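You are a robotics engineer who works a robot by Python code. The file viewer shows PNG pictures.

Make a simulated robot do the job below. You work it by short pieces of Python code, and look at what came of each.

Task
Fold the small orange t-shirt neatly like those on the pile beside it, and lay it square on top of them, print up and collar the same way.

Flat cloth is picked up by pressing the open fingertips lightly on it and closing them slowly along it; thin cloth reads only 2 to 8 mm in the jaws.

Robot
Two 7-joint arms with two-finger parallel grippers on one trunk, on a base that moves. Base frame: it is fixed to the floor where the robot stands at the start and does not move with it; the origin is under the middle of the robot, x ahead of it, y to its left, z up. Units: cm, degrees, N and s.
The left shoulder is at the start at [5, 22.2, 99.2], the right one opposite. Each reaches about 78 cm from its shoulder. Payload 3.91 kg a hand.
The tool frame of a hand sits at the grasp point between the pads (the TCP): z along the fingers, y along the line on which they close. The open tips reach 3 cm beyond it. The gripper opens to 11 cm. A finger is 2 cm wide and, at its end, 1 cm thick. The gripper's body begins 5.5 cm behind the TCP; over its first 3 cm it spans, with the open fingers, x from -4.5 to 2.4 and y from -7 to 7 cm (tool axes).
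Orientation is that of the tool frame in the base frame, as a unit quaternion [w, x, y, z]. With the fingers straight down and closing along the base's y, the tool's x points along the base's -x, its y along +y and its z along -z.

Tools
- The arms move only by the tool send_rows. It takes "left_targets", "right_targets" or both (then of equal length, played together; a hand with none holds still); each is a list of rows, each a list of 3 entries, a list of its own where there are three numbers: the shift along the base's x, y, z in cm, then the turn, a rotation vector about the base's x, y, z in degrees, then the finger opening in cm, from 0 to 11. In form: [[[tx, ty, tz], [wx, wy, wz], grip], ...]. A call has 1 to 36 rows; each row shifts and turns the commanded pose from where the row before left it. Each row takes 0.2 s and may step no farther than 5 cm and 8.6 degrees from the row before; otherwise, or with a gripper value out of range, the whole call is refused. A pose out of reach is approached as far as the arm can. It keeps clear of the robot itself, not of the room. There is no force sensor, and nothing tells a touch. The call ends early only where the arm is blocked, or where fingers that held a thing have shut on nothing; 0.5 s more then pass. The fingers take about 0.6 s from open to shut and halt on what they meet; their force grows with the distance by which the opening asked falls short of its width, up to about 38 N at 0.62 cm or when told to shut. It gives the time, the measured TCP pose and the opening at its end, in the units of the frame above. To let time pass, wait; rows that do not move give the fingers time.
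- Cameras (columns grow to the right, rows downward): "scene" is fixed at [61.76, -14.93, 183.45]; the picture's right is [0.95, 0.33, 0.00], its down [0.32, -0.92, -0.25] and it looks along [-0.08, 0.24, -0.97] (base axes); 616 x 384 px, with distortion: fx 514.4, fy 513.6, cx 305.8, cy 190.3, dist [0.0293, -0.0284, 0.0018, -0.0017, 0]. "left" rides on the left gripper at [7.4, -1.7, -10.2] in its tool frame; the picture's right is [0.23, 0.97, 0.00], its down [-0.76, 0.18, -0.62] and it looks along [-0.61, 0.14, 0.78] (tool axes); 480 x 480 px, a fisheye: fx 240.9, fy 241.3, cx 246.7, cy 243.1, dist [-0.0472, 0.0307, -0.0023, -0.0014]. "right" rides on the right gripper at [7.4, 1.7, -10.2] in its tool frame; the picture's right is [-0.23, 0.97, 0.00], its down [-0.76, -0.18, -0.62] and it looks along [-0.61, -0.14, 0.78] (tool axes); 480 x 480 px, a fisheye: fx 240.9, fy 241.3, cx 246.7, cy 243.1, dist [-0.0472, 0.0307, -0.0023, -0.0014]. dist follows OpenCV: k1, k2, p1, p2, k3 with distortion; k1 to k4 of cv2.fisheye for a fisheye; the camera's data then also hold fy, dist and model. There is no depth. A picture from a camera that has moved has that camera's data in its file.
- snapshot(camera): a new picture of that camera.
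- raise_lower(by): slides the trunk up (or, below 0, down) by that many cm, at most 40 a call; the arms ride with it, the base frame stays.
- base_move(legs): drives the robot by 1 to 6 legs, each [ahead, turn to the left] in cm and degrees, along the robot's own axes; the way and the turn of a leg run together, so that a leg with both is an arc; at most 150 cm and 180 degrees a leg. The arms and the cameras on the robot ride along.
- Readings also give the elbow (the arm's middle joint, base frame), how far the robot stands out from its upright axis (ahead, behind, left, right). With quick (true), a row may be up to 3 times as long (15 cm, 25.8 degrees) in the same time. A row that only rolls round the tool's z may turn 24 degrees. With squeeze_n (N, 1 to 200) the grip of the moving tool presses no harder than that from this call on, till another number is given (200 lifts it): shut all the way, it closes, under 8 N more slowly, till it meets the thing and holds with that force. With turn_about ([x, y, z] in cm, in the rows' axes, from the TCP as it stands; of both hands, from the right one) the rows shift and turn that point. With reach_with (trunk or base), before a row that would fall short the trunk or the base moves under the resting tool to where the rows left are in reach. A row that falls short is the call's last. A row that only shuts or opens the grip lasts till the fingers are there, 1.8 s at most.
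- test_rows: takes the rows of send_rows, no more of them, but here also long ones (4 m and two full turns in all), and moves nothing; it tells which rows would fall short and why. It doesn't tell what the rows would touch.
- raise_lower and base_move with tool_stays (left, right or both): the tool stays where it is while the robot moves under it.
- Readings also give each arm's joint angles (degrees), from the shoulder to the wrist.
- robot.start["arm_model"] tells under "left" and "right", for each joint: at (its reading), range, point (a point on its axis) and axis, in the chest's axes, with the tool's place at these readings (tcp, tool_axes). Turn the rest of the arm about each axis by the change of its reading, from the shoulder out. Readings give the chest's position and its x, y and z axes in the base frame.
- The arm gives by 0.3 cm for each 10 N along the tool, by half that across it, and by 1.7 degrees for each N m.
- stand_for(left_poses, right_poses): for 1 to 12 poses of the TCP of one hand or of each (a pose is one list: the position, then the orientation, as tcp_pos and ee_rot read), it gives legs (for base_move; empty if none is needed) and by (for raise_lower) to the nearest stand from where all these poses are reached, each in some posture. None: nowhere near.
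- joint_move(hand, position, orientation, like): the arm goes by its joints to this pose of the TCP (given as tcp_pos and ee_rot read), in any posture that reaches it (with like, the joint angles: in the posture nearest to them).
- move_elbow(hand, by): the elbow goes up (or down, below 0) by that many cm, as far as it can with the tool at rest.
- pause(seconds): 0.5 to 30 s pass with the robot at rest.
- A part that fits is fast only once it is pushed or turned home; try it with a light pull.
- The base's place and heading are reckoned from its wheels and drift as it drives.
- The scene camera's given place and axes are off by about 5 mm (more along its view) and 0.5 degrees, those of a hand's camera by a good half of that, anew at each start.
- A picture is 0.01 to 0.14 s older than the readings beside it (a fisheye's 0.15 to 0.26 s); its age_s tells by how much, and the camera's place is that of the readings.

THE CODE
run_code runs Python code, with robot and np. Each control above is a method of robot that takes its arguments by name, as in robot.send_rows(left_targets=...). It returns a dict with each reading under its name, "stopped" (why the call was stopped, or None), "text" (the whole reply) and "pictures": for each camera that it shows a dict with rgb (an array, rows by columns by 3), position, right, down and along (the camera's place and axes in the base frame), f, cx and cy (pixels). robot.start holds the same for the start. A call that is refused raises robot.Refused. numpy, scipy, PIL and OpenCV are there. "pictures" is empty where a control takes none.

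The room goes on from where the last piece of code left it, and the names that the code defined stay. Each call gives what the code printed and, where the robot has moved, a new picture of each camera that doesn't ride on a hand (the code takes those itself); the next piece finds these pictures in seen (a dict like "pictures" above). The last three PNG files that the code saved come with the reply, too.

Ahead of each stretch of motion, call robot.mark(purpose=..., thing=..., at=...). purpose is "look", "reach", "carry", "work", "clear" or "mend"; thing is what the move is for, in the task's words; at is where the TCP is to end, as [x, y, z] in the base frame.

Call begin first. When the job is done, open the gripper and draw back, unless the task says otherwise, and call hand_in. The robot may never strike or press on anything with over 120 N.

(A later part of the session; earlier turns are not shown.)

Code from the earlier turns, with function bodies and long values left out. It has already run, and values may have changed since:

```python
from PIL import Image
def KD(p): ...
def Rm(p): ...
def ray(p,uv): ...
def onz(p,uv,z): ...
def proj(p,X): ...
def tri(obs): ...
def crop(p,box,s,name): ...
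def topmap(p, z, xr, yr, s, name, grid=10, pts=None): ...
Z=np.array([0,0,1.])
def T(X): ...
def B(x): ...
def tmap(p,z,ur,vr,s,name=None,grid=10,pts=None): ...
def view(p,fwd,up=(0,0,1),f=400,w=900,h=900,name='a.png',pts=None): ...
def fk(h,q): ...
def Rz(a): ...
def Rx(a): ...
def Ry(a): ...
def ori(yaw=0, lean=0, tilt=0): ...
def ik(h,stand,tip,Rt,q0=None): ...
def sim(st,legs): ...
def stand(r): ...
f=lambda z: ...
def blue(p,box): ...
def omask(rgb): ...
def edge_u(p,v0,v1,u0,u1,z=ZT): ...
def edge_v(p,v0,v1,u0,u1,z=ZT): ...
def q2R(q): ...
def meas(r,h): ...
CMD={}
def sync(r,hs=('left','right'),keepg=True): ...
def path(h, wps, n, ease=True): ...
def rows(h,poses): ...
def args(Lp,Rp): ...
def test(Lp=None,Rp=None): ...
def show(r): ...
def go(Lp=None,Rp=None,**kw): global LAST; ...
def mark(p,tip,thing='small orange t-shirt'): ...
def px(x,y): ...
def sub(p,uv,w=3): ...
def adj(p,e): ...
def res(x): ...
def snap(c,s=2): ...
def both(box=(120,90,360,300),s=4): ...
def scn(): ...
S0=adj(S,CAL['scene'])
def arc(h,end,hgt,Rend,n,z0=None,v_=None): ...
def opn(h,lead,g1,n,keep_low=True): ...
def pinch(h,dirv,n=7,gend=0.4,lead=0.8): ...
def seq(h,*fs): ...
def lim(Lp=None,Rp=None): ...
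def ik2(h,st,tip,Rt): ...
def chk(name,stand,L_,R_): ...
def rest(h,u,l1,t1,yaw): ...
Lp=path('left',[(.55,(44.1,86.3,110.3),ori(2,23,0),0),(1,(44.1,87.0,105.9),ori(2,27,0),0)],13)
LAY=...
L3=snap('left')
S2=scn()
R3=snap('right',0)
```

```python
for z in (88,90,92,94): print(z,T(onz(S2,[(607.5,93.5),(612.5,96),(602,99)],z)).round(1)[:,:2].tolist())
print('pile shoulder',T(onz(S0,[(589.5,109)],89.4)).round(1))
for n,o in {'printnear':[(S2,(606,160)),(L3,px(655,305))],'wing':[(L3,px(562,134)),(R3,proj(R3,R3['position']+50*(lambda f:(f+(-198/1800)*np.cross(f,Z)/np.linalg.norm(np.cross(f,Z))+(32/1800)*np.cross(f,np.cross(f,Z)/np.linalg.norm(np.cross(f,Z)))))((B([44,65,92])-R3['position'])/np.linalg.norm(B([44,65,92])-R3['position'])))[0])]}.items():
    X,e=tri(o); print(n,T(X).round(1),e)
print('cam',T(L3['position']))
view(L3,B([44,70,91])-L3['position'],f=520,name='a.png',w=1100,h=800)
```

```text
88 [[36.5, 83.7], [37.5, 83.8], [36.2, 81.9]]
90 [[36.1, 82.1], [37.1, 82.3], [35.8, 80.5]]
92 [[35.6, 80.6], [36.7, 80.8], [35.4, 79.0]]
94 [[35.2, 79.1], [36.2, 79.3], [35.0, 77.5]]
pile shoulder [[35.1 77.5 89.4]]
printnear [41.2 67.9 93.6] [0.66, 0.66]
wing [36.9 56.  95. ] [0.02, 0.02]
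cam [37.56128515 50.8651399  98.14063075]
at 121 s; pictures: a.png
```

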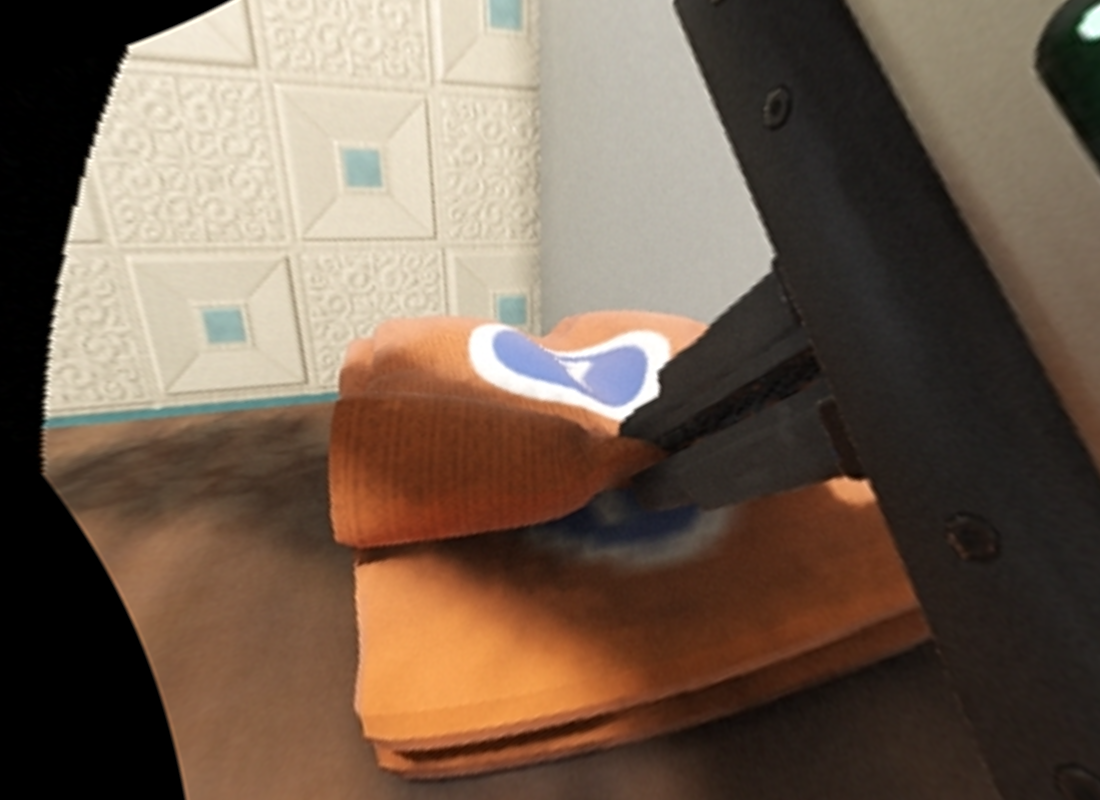

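```python
def vray(p,tgt,f,w,h,xy):
    fwd=B(tgt)-p['position']; fwd/=np.linalg.norm(fwd); rr=np.cross(fwd,Z); rr/=np.linalg.norm(rr); dn=np.cross(fwd,rr)
    d=fwd+(xy[0]-w/2)/f*rr+(xy[1]-h/2)/f*dn; return d/np.linalg.norm(d)
for n,xy in {'corner bottom':(342,545),'corner top':(335,400),'mid bottom':(520,525),'top left':(380,322),'top right':(620,312),'pile corner':(362,712),'pile side':(358,562)}.items():
    d=vray(L3,[44,70,91],520,1100,800,xy); o=L3['position']
    print(n,[T(o+d*(z-o[2])/d[2]).round(1).tolist() for z in (89.6,90.5,92,93.5,95)])
```

```text
corner bottom [[36.0, 64.2, 89.6], [36.2, 62.8, 90.5], [36.4, 60.5, 92.0], [36.7, 58.1, 93.5], [37.0, 55.8, 95.0]]
corner top [[35.2, 77.1, 89.6], [35.5, 74.4, 90.5], [35.9, 69.7, 92.0], [36.3, 65.1, 93.5], [36.7, 60.5, 95.0]]
mid bottom [[40.9, 63.6, 89.6], [40.6, 62.3, 90.5], [40.0, 60.0, 92.0], [39.4, 57.8, 93.5], [38.8, 55.6, 95.0]]
top left [[37.9, 97.4, 89.6], [37.8, 92.5, 90.5], [37.8, 84.3, 92.0], [37.7, 76.1, 93.5], [37.7, 68.0, 95.0]]
top right [[59.5, 95.3, 89.6], [57.2, 90.6, 90.5], [53.3, 82.8, 92.0], [49.5, 75.0, 93.5], [45.6, 67.2, 95.0]]
pile corner [[36.6, 58.6, 89.6], [36.7, 57.8, 90.5], [36.8, 56.5, 92.0], [37.0, 55.1, 93.5], [37.2, 53.7, 95.0]]
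pile side [[36.4, 63.3, 89.6], [36.6, 62.0, 90.5], [36.8, 59.8, 92.0], [37.0, 57.6, 93.5], [37.1, 55.4, 95.0]]
at 121 s; pictures: none, as the robot has not moved
```

```python
Lp=path('left',[(1,(44.9,59.5,91.1),ori(2,55,0),0)],6)
test(Lp); mark('carry',(44.9,59.5,91.1))
r=go(Lp); L3=snap('left',0); S2=scn(); crop(S2,(496,80,616,250),5,'b.png')
view(L3,B([44,67,91])-L3['position'],f=520,name='a.png',w=1100,h=800)
```

```text
every row is in reach
left tip [44.91 59.6  91.21] err [0.01 0.1  0.11] rot 0.3 gap 0.4 q [94.7, 12.1, -127.0, 62.0, 74.0, -101.6, 49.7] elb [ 24.  57. 117.]
right tip [3.6000e+01 5.0000e-02 1.0952e+02] err [-0.01  0.02  0.1 ] rot 0.1 gap 2.57 q [122.1, 54.8, -104.7, 91.5, -71.3, 101.3, 37.3] elb [ 13. -16. 125.]
stopped None t 126.9 chest [ -9.5  29.4 115.7]
at 127 s; pictures: scene, b.png, a.png
```

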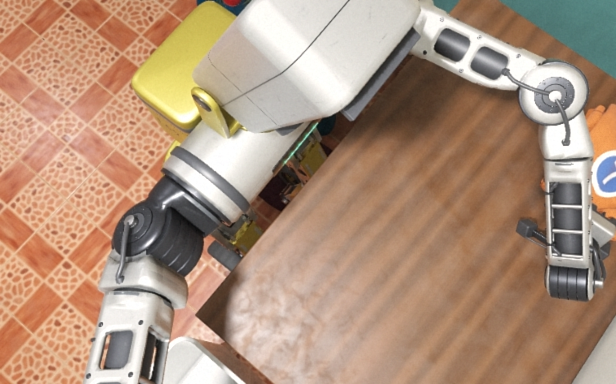

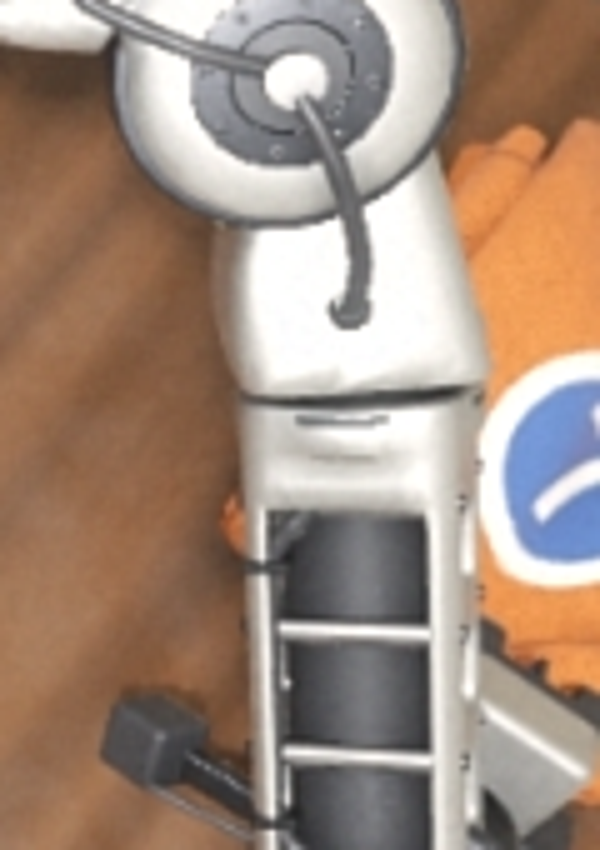

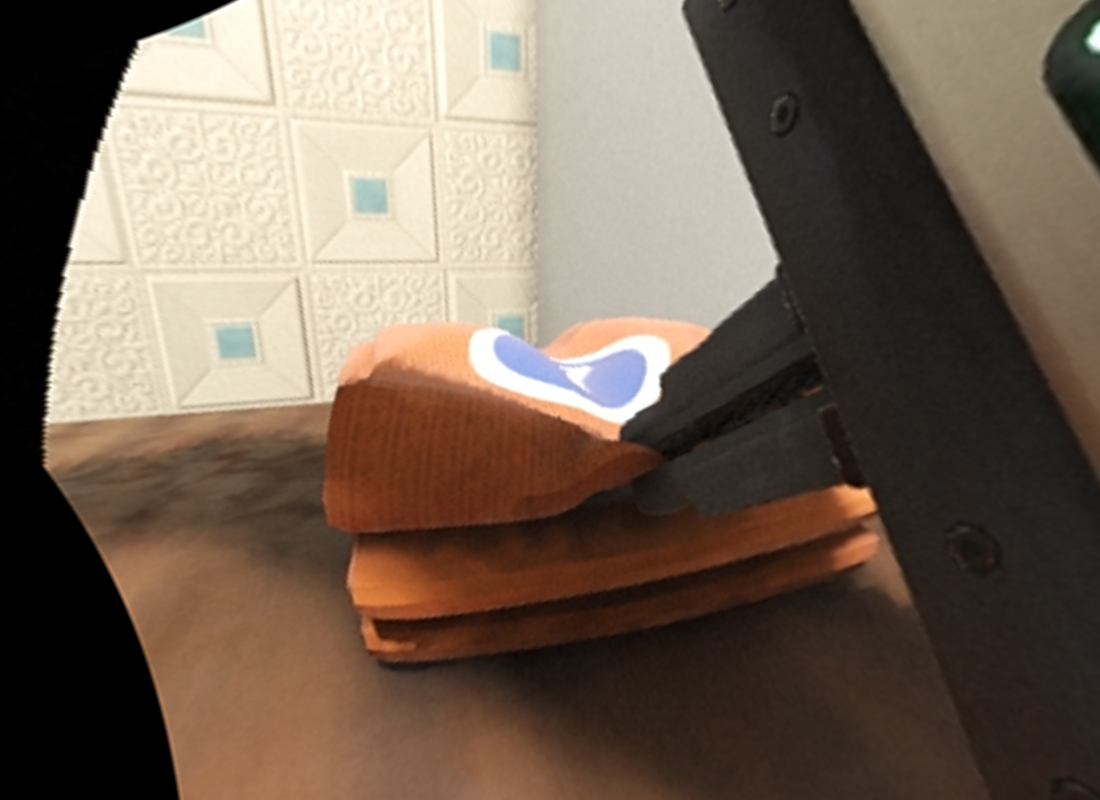

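```python
mark('clear',(38,52,101))
t,Rr,g=CMD['left']; yv=Rr[:,1]*np.sign(Rr[2,1])
Lp=seq('left',lambda:[(t+yv*(gi-0.4)/2*0.8,Rr,gi) for gi in(1.2,2.0,2.8)],
   lambda:path('left',[(.35,(44.9,56.0,93.3),ori(2,53,0),2.8),(1,(40,55,103),ori(2,22,0),2.8)],12))
lim(Lp); test(Lp)
r=go(Lp); L3=snap('left'); S2=scn(); crop(S2,(496,80,616,250),5,'b.png')
view(L3,B([44,69,91])-L3['position'],f=900,name='a.png',w=1100,h=800)
```

```text
left_targets 15 max step 2.03 5.29
every row is in reach
left tip [ 39.97  55.01 103.13] err [-0.03  0.01  0.13] rot 0.4 gap 2.77 q [112.1, 32.7, -108.3, 85.3, 93.6, -102.3, 48.7] elb [ 19.  67. 125.]
right tip [3.5990e+01 5.0000e-02 1.0952e+02] err [-0.02  0.02  0.1 ] rot 0.0 gap 2.57 q [122.1, 54.8, -104.7, 91.5, -71.3, 101.3, 37.3] elb [ 13. -16. 125.]
stopped None t 131.0 chest [ -9.5  29.4 115.7]
at 131 s; pictures: scene, left.png, b.png, a.png
```

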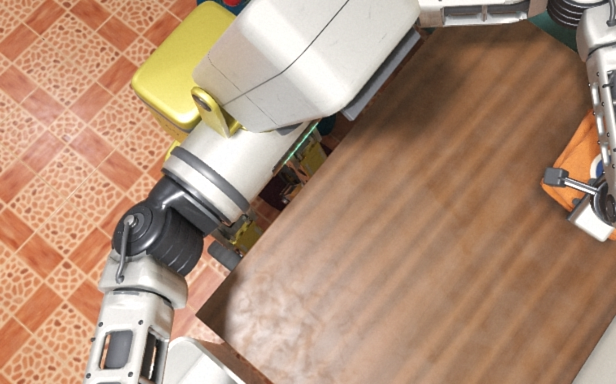

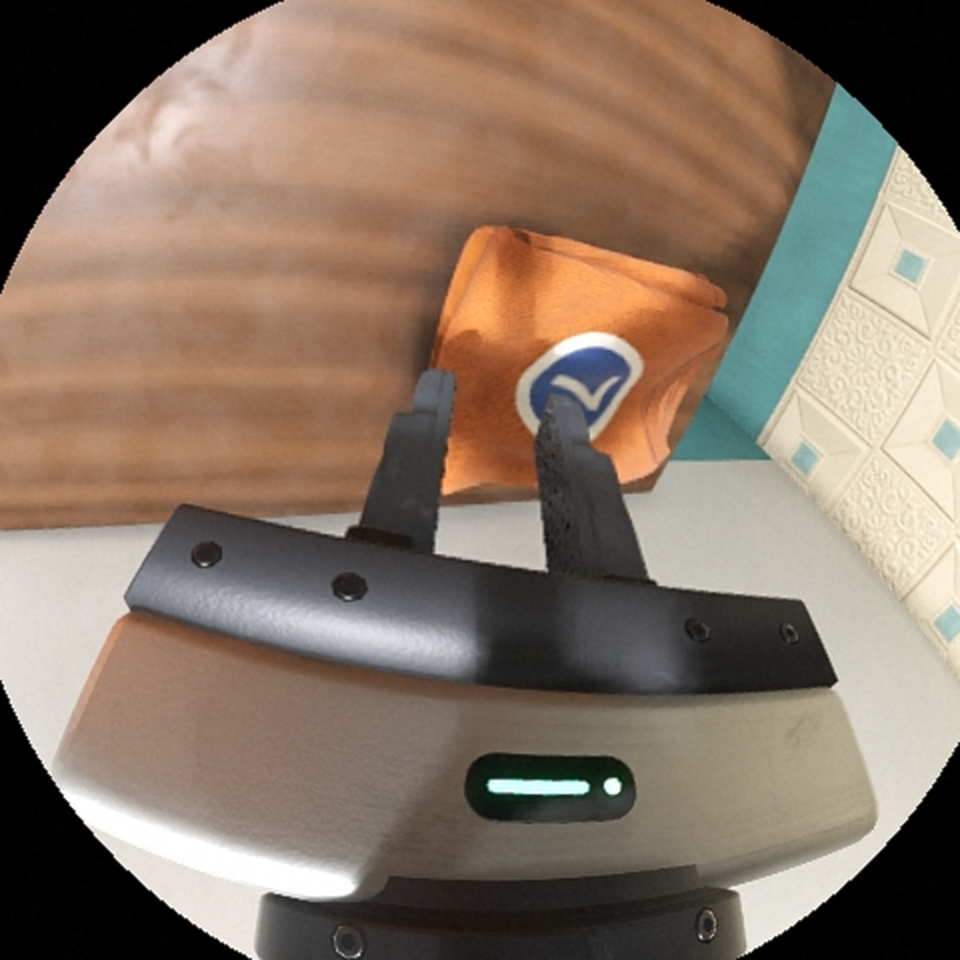

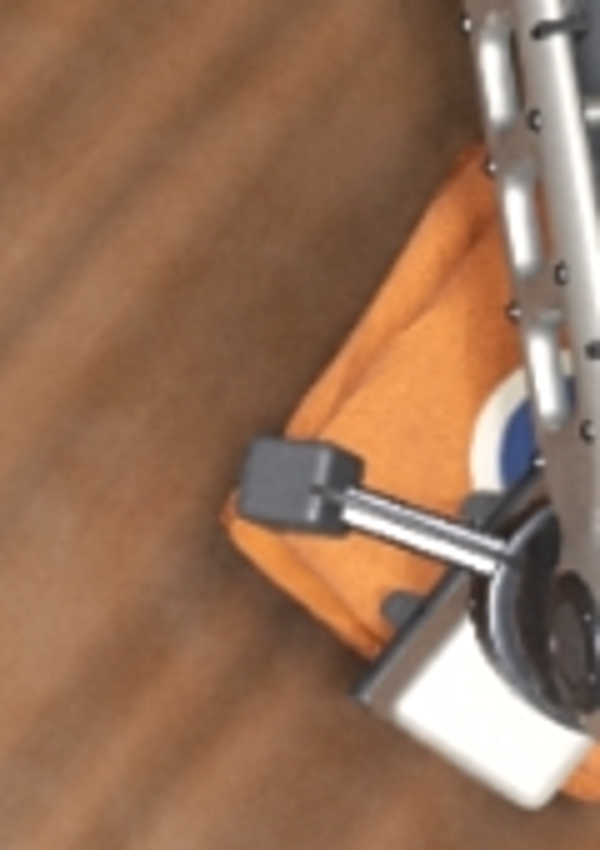

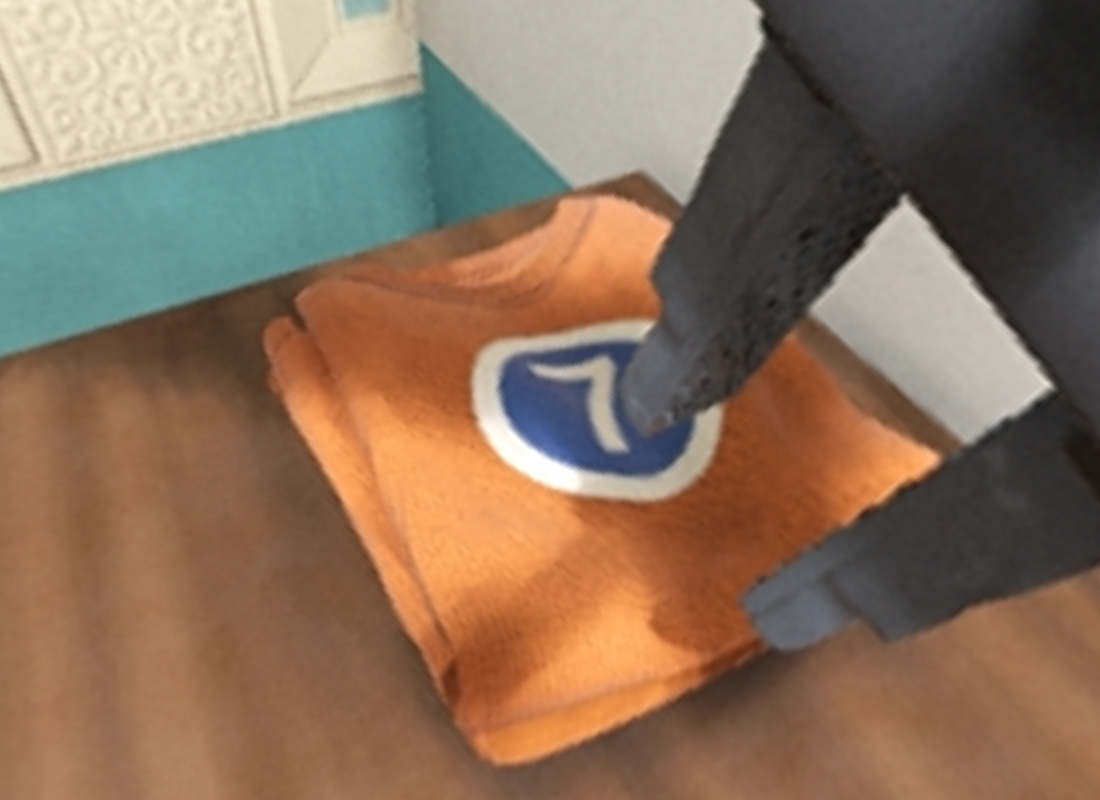

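```python
LF=L3; SF=S2
pile=[(35.3,77.5),(36.4,58.6),(53.5,58.8),(53.2,77.6),(49.2,80.1),(39.2,80)]
ims=[tmap(LF,z,(30,60),(52,88),22,grid=2,pts=pile) for z in (90.5,92.5)]
c_=Image.new('RGB',(sum(i.width for i in ims),ims[0].height)); x=0
for i in ims: c_.paste(i,(x,0)); x+=i.width
c_.save('a.png')
crop(LF,(205,100,380,260),7,'b.png')
tmap(SF,91,(30,60),(52,88),22,'c.png',grid=2,pts=pile)
print(T(LF['position']))
```

```text
[ 32.63223374  47.98841501 114.56071823]
at 131 s; pictures: a.png, b.png, c.png
```

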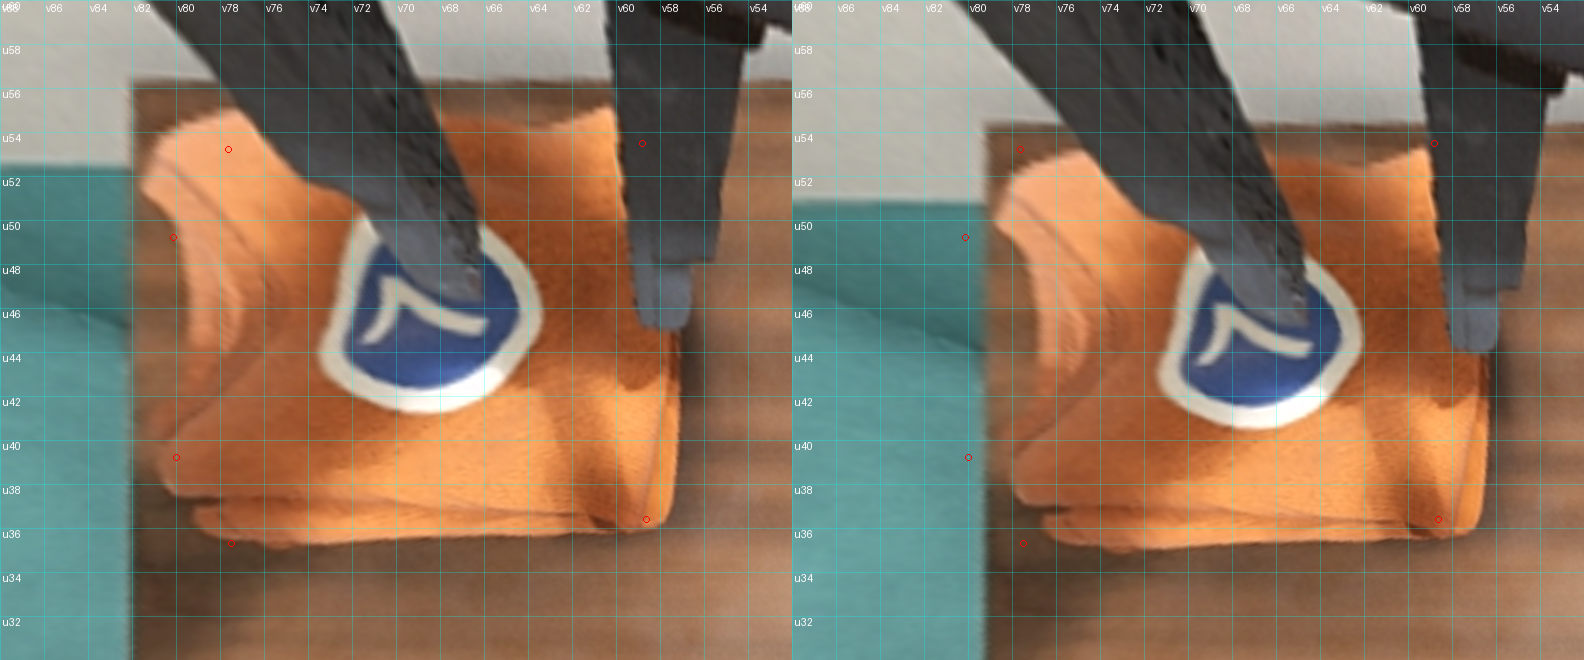

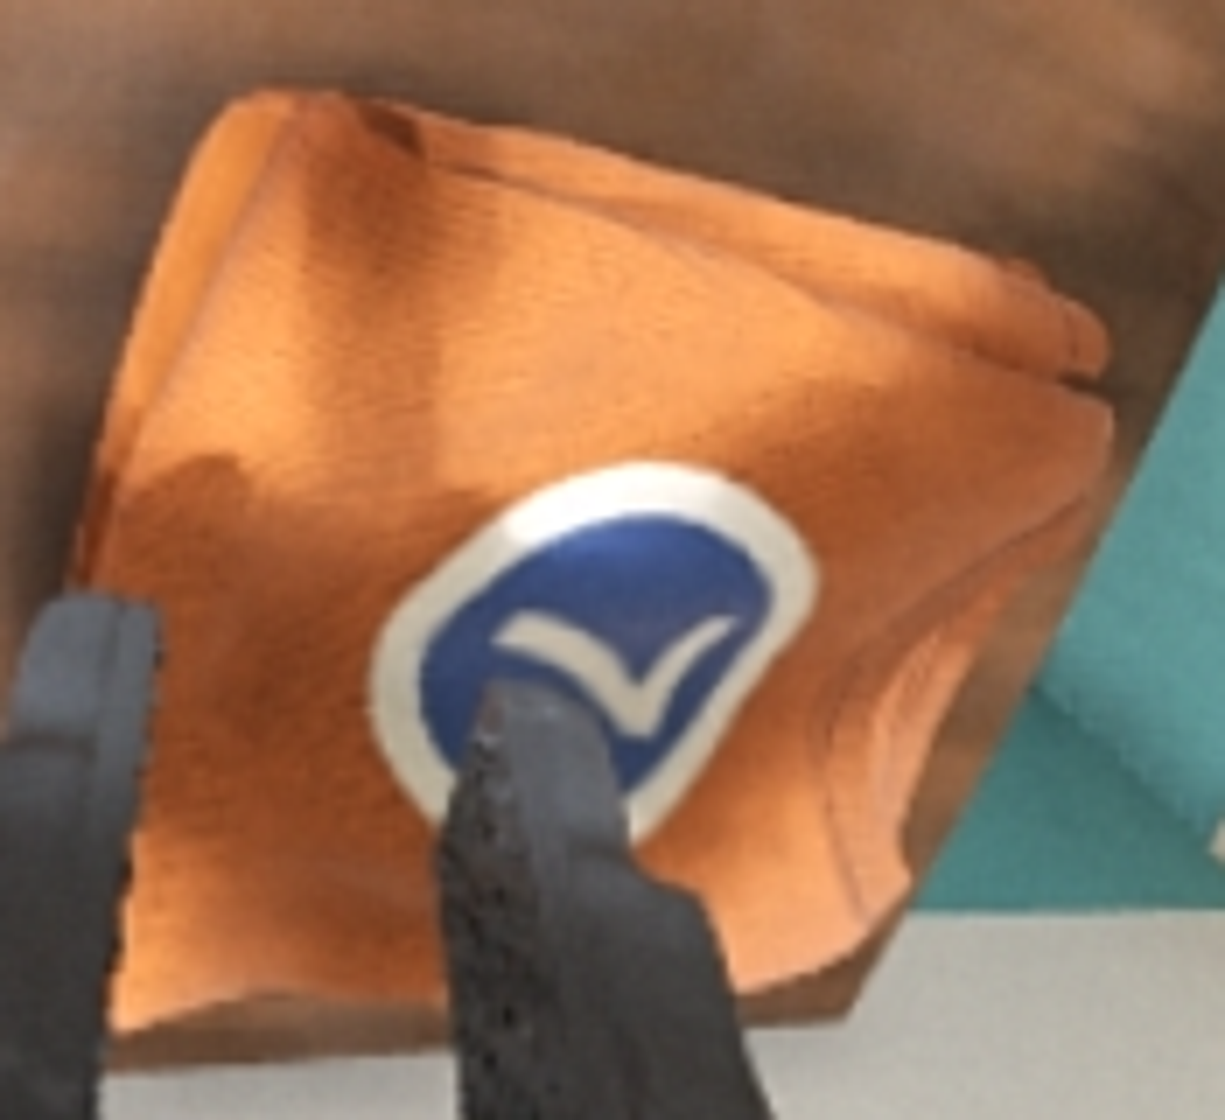

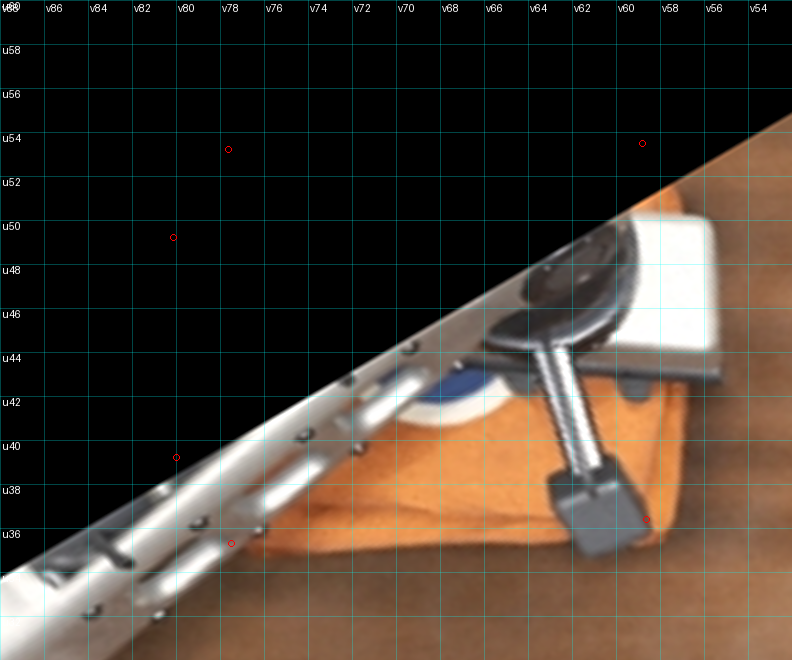

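```python
OS=ori(92,6,0)
Lp=path('left',[(1,(44.6,73.5,99),OS,6.5)],16)
lim(Lp); test(Lp); mark('reach',(44.6,73.5,99))
r=go(Lp); L3=snap('left'); LG=L3
ims=[tmap(p,92.5,(30,60),(52,88),22,grid=2,pts=pile) for p in (LF,LG)]
c_=Image.new('RGB',(sum(i.width for i in ims),ims[0].height)); x=0
for i in ims: c_.paste(i,(x,0)); x+=i.width
c_.save('a.png'); print(T(LG['position']))
```

```text
left_targets 16 max step 1.7 7.61
every row is in reach
left tip [44.55 73.57 99.13] err [-0.05  0.07  0.13] rot 0.3 gap 6.37 q [106.1, 46.7, -110.3, 56.2, 97.8, -90.1, 98.4] elb [ 16.  73. 121.]
right tip [3.5990e+01 6.0000e-02 1.0952e+02] err [-0.01  0.03  0.1 ] rot 0.1 gap 2.57 q [122.2, 54.7, -104.6, 91.4, -71.2, 101.4, 37.2] elb [ 13. -16. 125.]
stopped None t 134.7 chest [ -9.5  29.4 115.6]
[ 46.75641617  64.91938027 111.52952739]
at 135 s; pictures: scene, left.png, a.png
```

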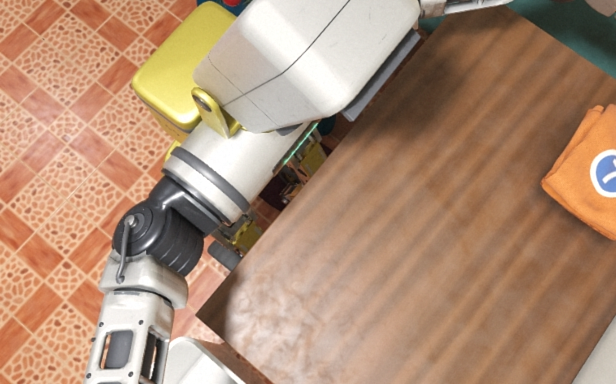

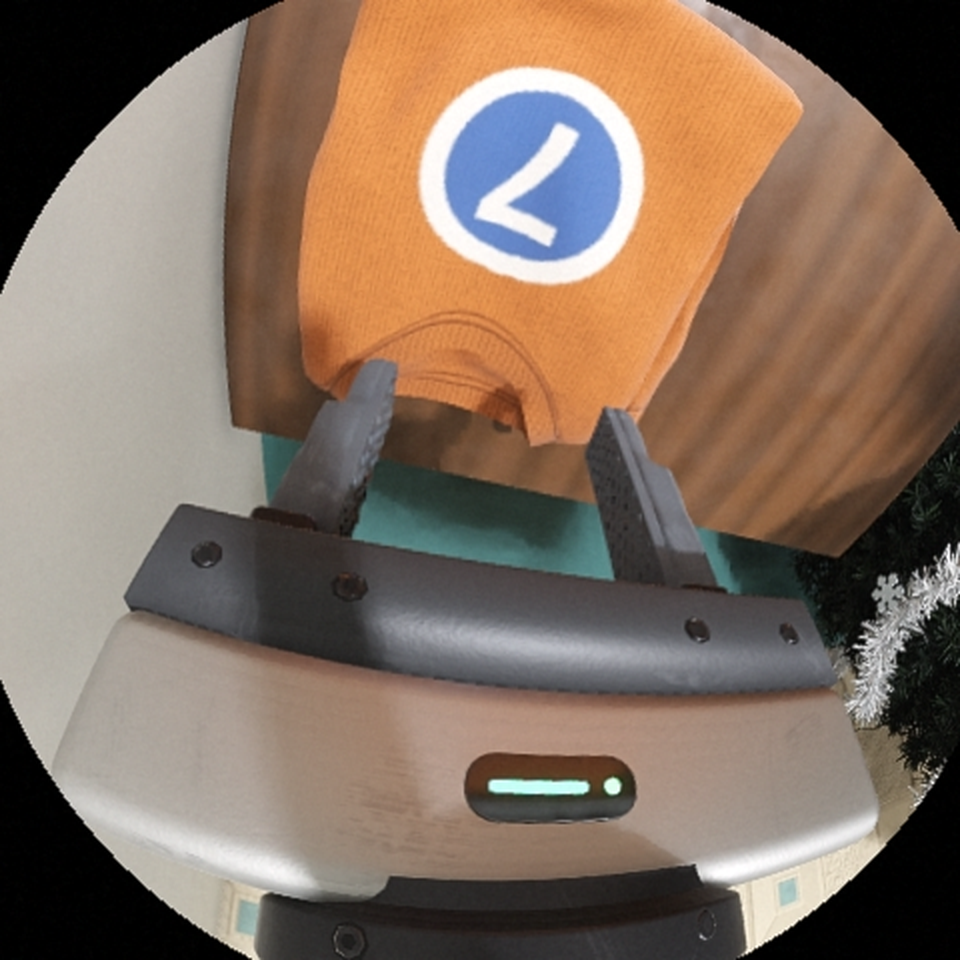

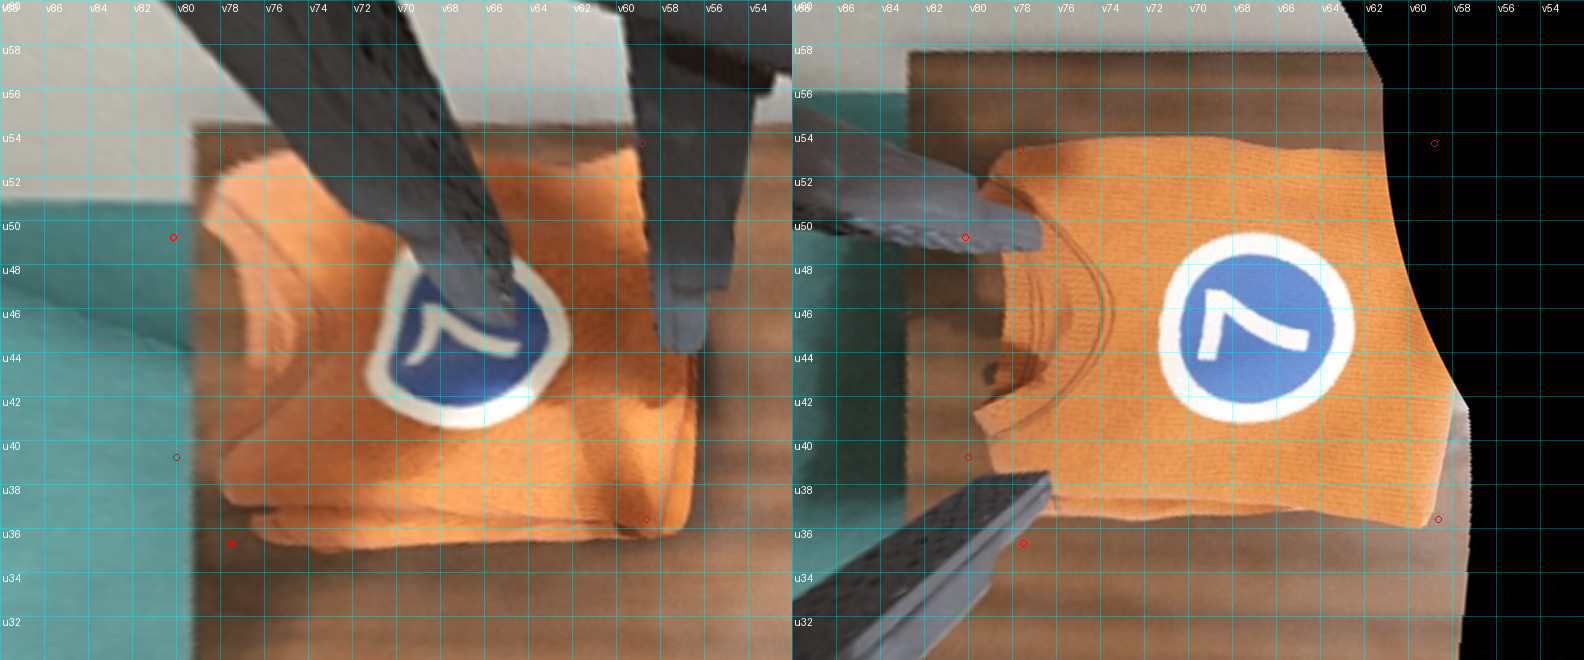

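```python
def mp(p,x,y,off=0): # map pixel (z=92.5 map) -> image pixel
    return proj(p,B([60-y/22,88-(x-off)/22,92.5]))[0]
pairs={'7 foot':((518,349),(1307,340)),'7 corner':((437,305),(1209,291)),'7 start':((408,362),(1206,359)),
'print near':((462,428),(1248,423)),'print foot':((570,338),(1355,330)),'print top-near':((366,378),(1162,365)),
'collar seam mid':((330,322),(1113,312)),'neck mid':((246,320),(1005,320)),'fold near corner':((668,526),(1422,526)),'seam far':((225,195),(985,175)),'seam near':((225,455),(993,437))}
for n,(a_,b_) in pairs.items():
    X,e=tri([(LF,mp(LF,*a_)),(LG,mp(LG,*b_,792))]); print(n,T(X).round(1),e)
SG=scn(); tmap(SG,92,(30,60),(52,88),22,'a.png',grid=2,pts=pile); crop(SG,(516,85,616,250),6,'b.png')
```

```text
7 foot [44.4 64.7 92.1] [0.11, 0.11]
7 corner [46.8 69.3 91.3] [0.06, 0.06]
7 start [43.6 69.3 92.6] [0.14, 0.14]
print near [40.7 67.3 92.1] [0.01, 0.01]
print foot [44.9 62.4 92. ] [0.04, 0.04]
print top-near [43.1 71.5 92.1] [0.27, 0.27]
collar seam mid [45.8 73.7 91.8] [0.03, 0.03]
neck mid [45.7 78.3 91.8] [0.48, 0.48]
fold near corner [35.9 58.6 91.3] [0.59, 0.59]
seam far [52.7 80.5 90.6] [0.16, 0.16]
seam near [39.7 79.8 91.1] [0.09, 0.09]
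at 135 s; pictures: a.png, b.png
```

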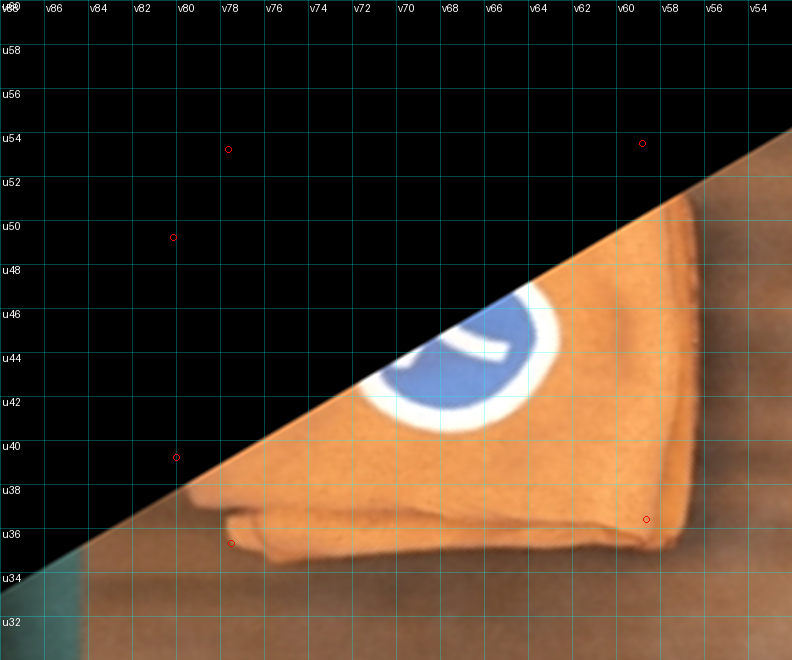

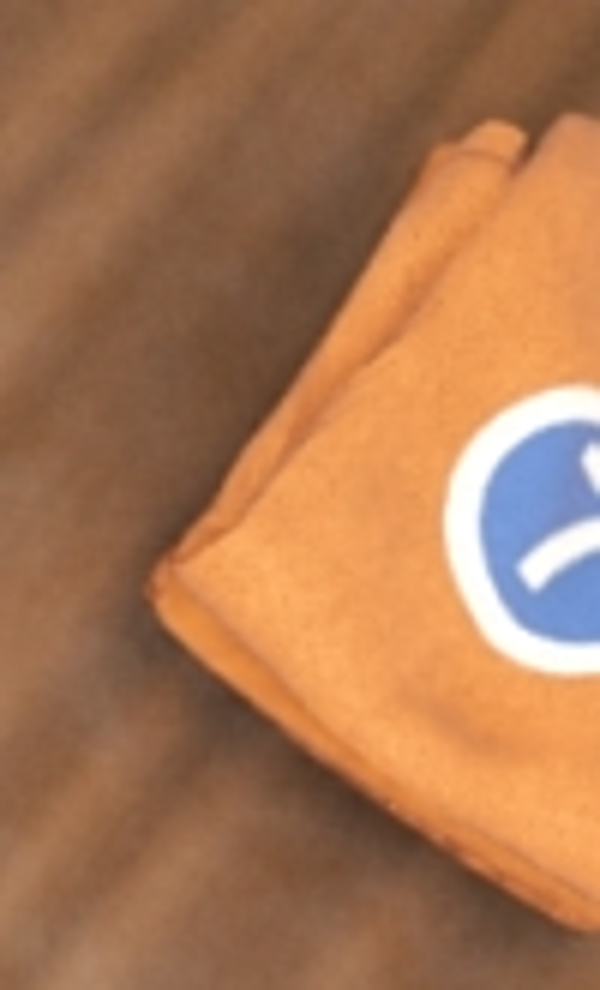

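```python
mark('work',(43.6,74.5,91.3))
Lp=seq('left',lambda:path('left',[(1,(45.0,74.6,91.25),ori(92,3,0),6.5)],7),lambda:path('left',[(1,(43.55,74.5,91.2),ori(92,3,0),7.4)],5))
Lp=[(t,Rr,6.5 if i<9 else 7.4 if i>=10 else 7.0) for i,(t,Rr,g) in enumerate(Lp)]
r=go(Lp); L3=snap('left'); SG=scn(); tmap(SG,91.3,(30,60),(52,88),22,'a.png',grid=2,pts=pile); tmap(L3,91.2,(30,60),(52,88),22,'b.png',grid=2,pts=pile);
```

```text
left tip [43.53 74.61 91.29] err [-0.02  0.11  0.09] rot 0.2 gap 7.42 q [98.2, 50.2, -111.5, 58.1, 99.4, -80.4, 97.3] elb [ 15.  74. 118.]
right tip [3.6000e+01 5.0000e-02 1.0952e+02] err [-0.01  0.02  0.1 ] rot 0.1 gap 2.57 q [122.2, 54.7, -104.6, 91.4, -71.2, 101.4, 37.2] elb [ 13. -16. 125.]
stopped None t 137.3 chest [ -9.5  29.4 115.6]
at 137 s; pictures: scene, left.png, a.png, b.png
```

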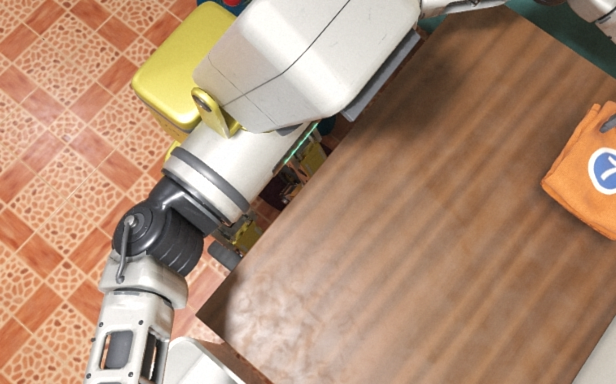

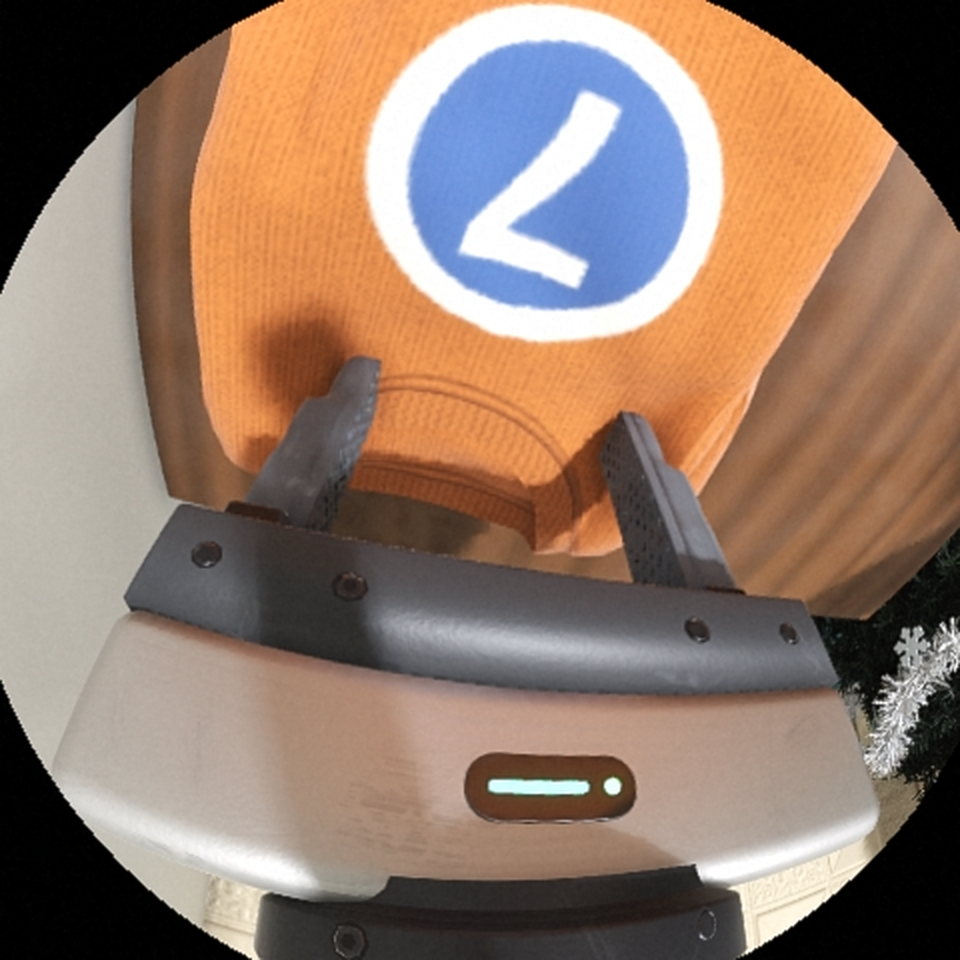

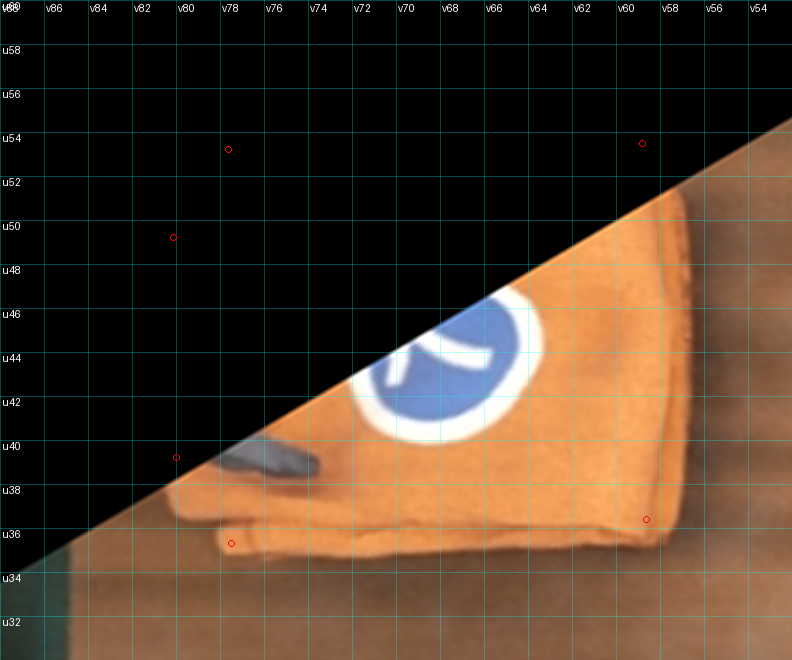

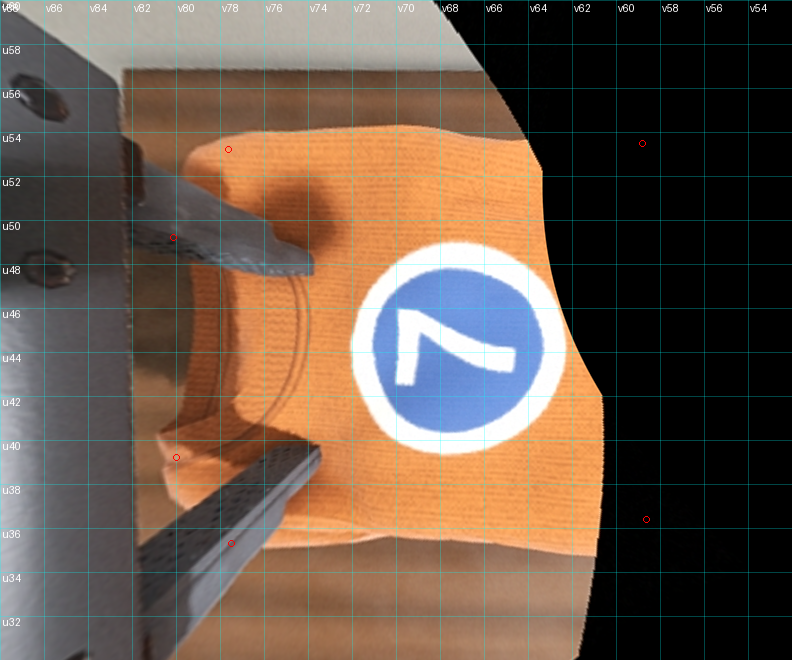

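```python
mark('clear',(33,55,105))
Lp=path('left',[(.3,(43.5,74.3,96.5),ori(92,4,0),7.4),(1,(33,55,105),ori(62,8,0),11)],16)
Rp=[(CMD['right'][0],CMD['right'][1],float(g)) for g in np.linspace(3,11,16)]
lim(Lp); test(Lp)
r=go(Lp,Rp); L3=snap('left'); SG=scn(); view(L3,B([44,69,91])-L3['position'],f=1100,name='a.png',w=1000,h=800)
ims=[tmap(p,91.3,(30,60),(52,88),22,grid=2,pts=pile) for p in (L3,SG)]
c_=Image.new('RGB',(sum(i.width for i in ims),ims[0].height)); x=0
for i in ims: c_.paste(i,(x,0)); x+=i.width
c_.save('b.png')
```

```text
left_targets 16 max step 3.08 3.61
every row is in reach
left tip [ 32.85  55.08 105.12] err [-0.15  0.08  0.12] rot 0.5 gap 10.99 q [117.8, 48.7, -104.7, 103.4, 103.8, -98.9, 113.2] elb [ 14.  73. 125.]
right tip [3.5980e+01 7.0000e-02 1.0953e+02] err [-0.03  0.04  0.11] rot 0.0 gap 10.96 q [122.0, 54.7, -104.6, 91.4, -71.2, 101.4, 37.2] elb [ 13. -16. 125.]
stopped None t 141.1 chest [ -9.5  29.4 115.7]
at 141 s; pictures: scene, left.png, a.png, b.png
```

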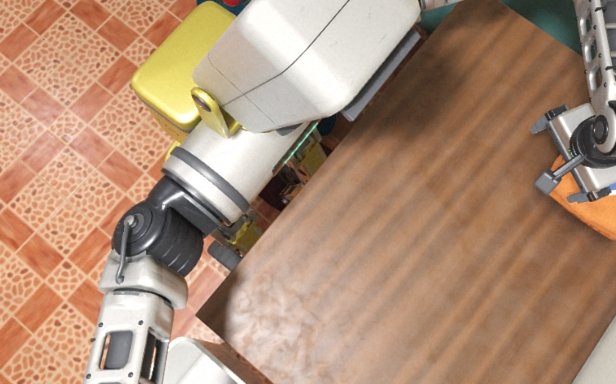

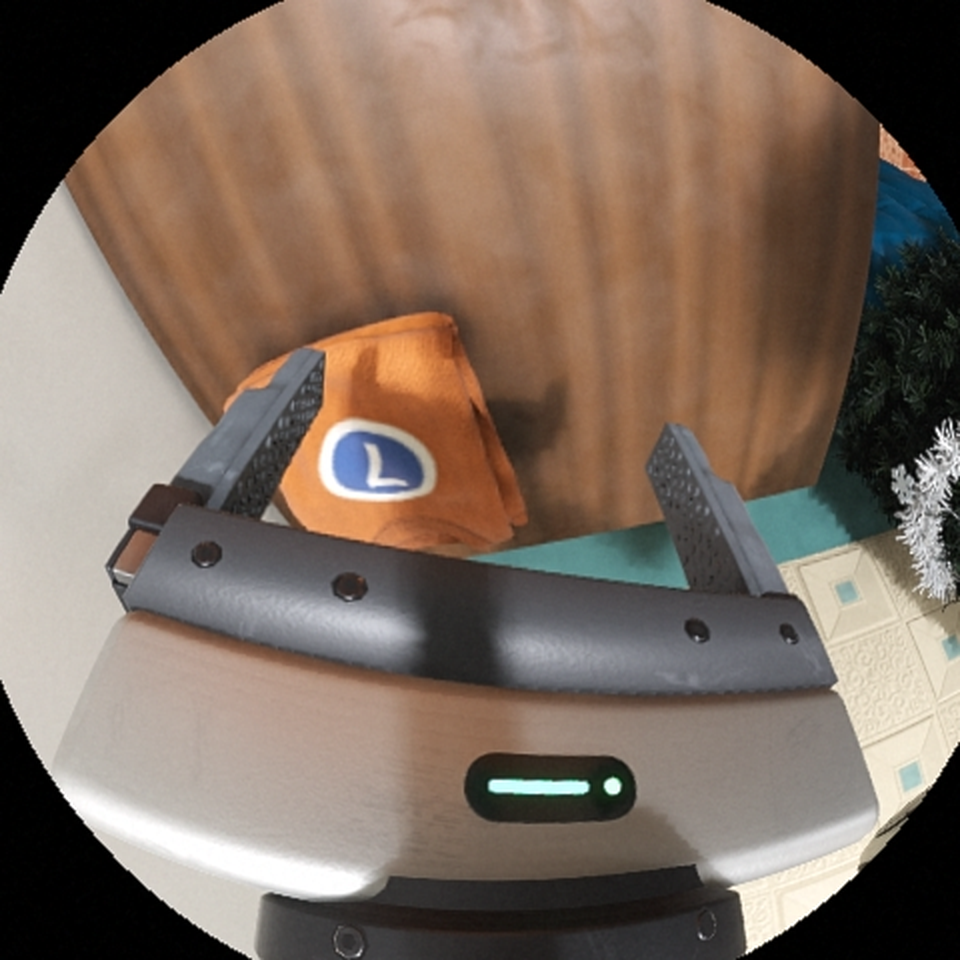

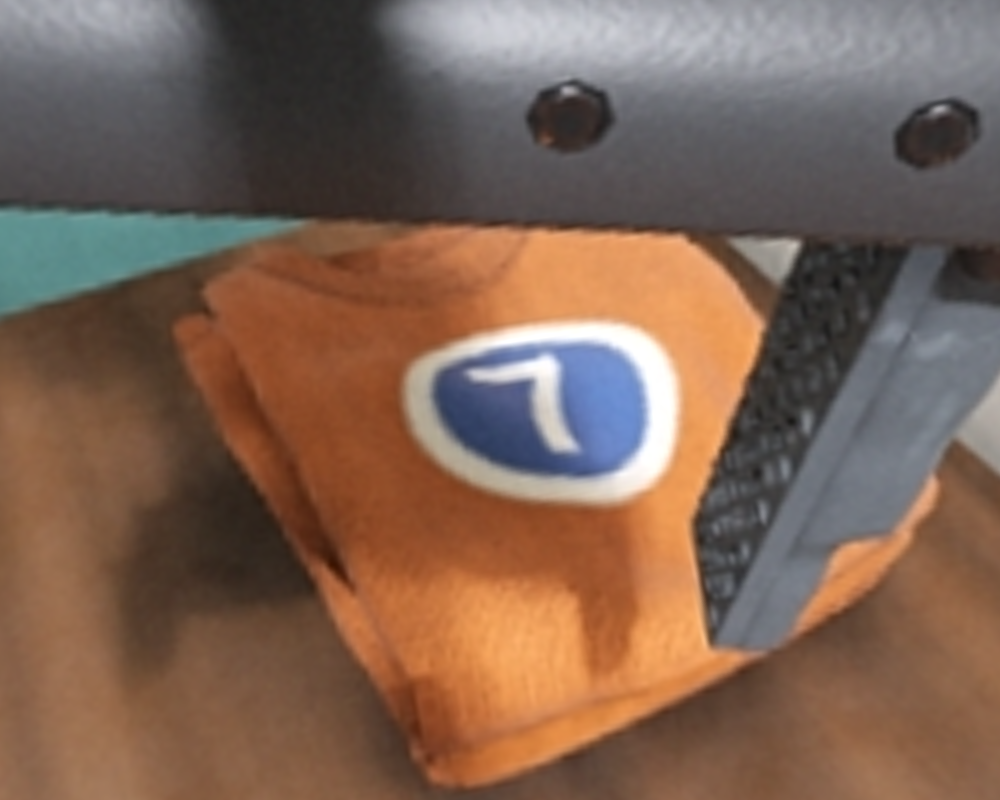

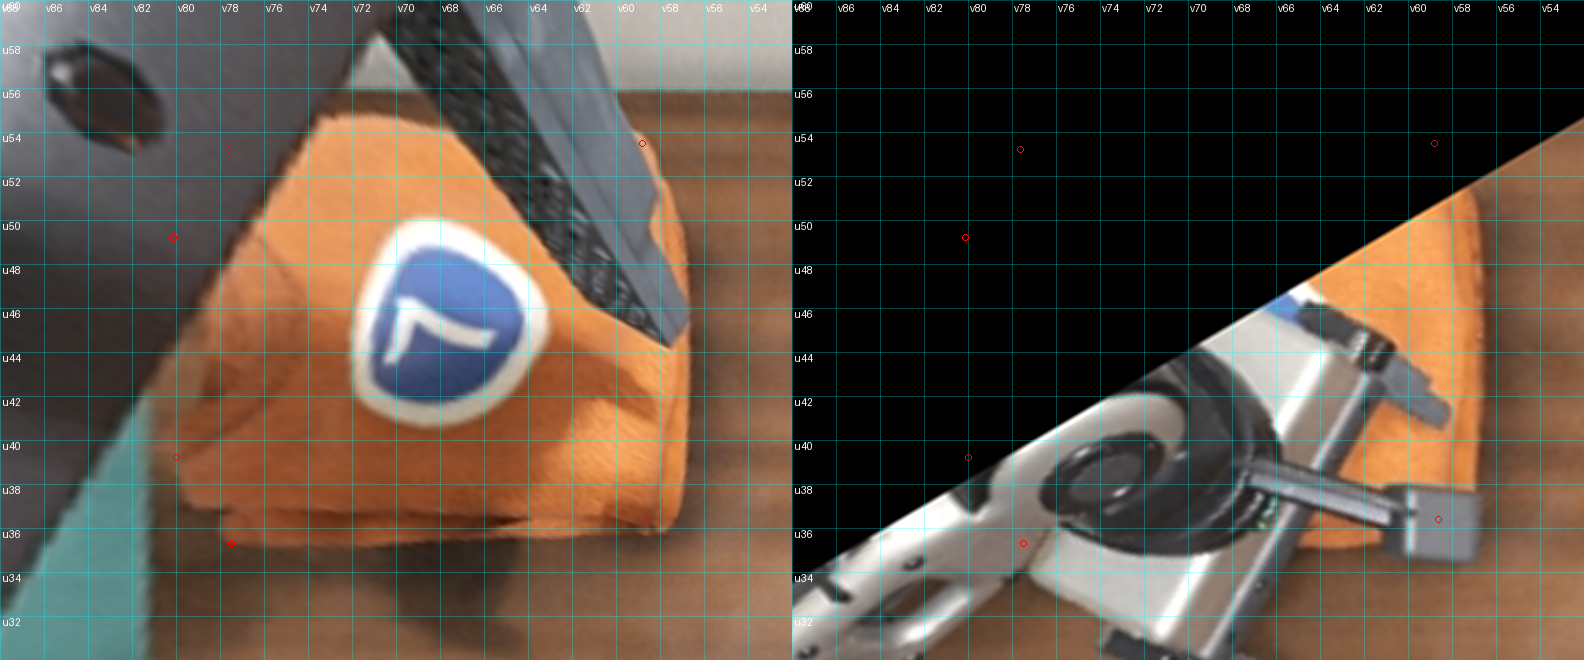

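Request:
hand_in()

```text
Handed in.
```

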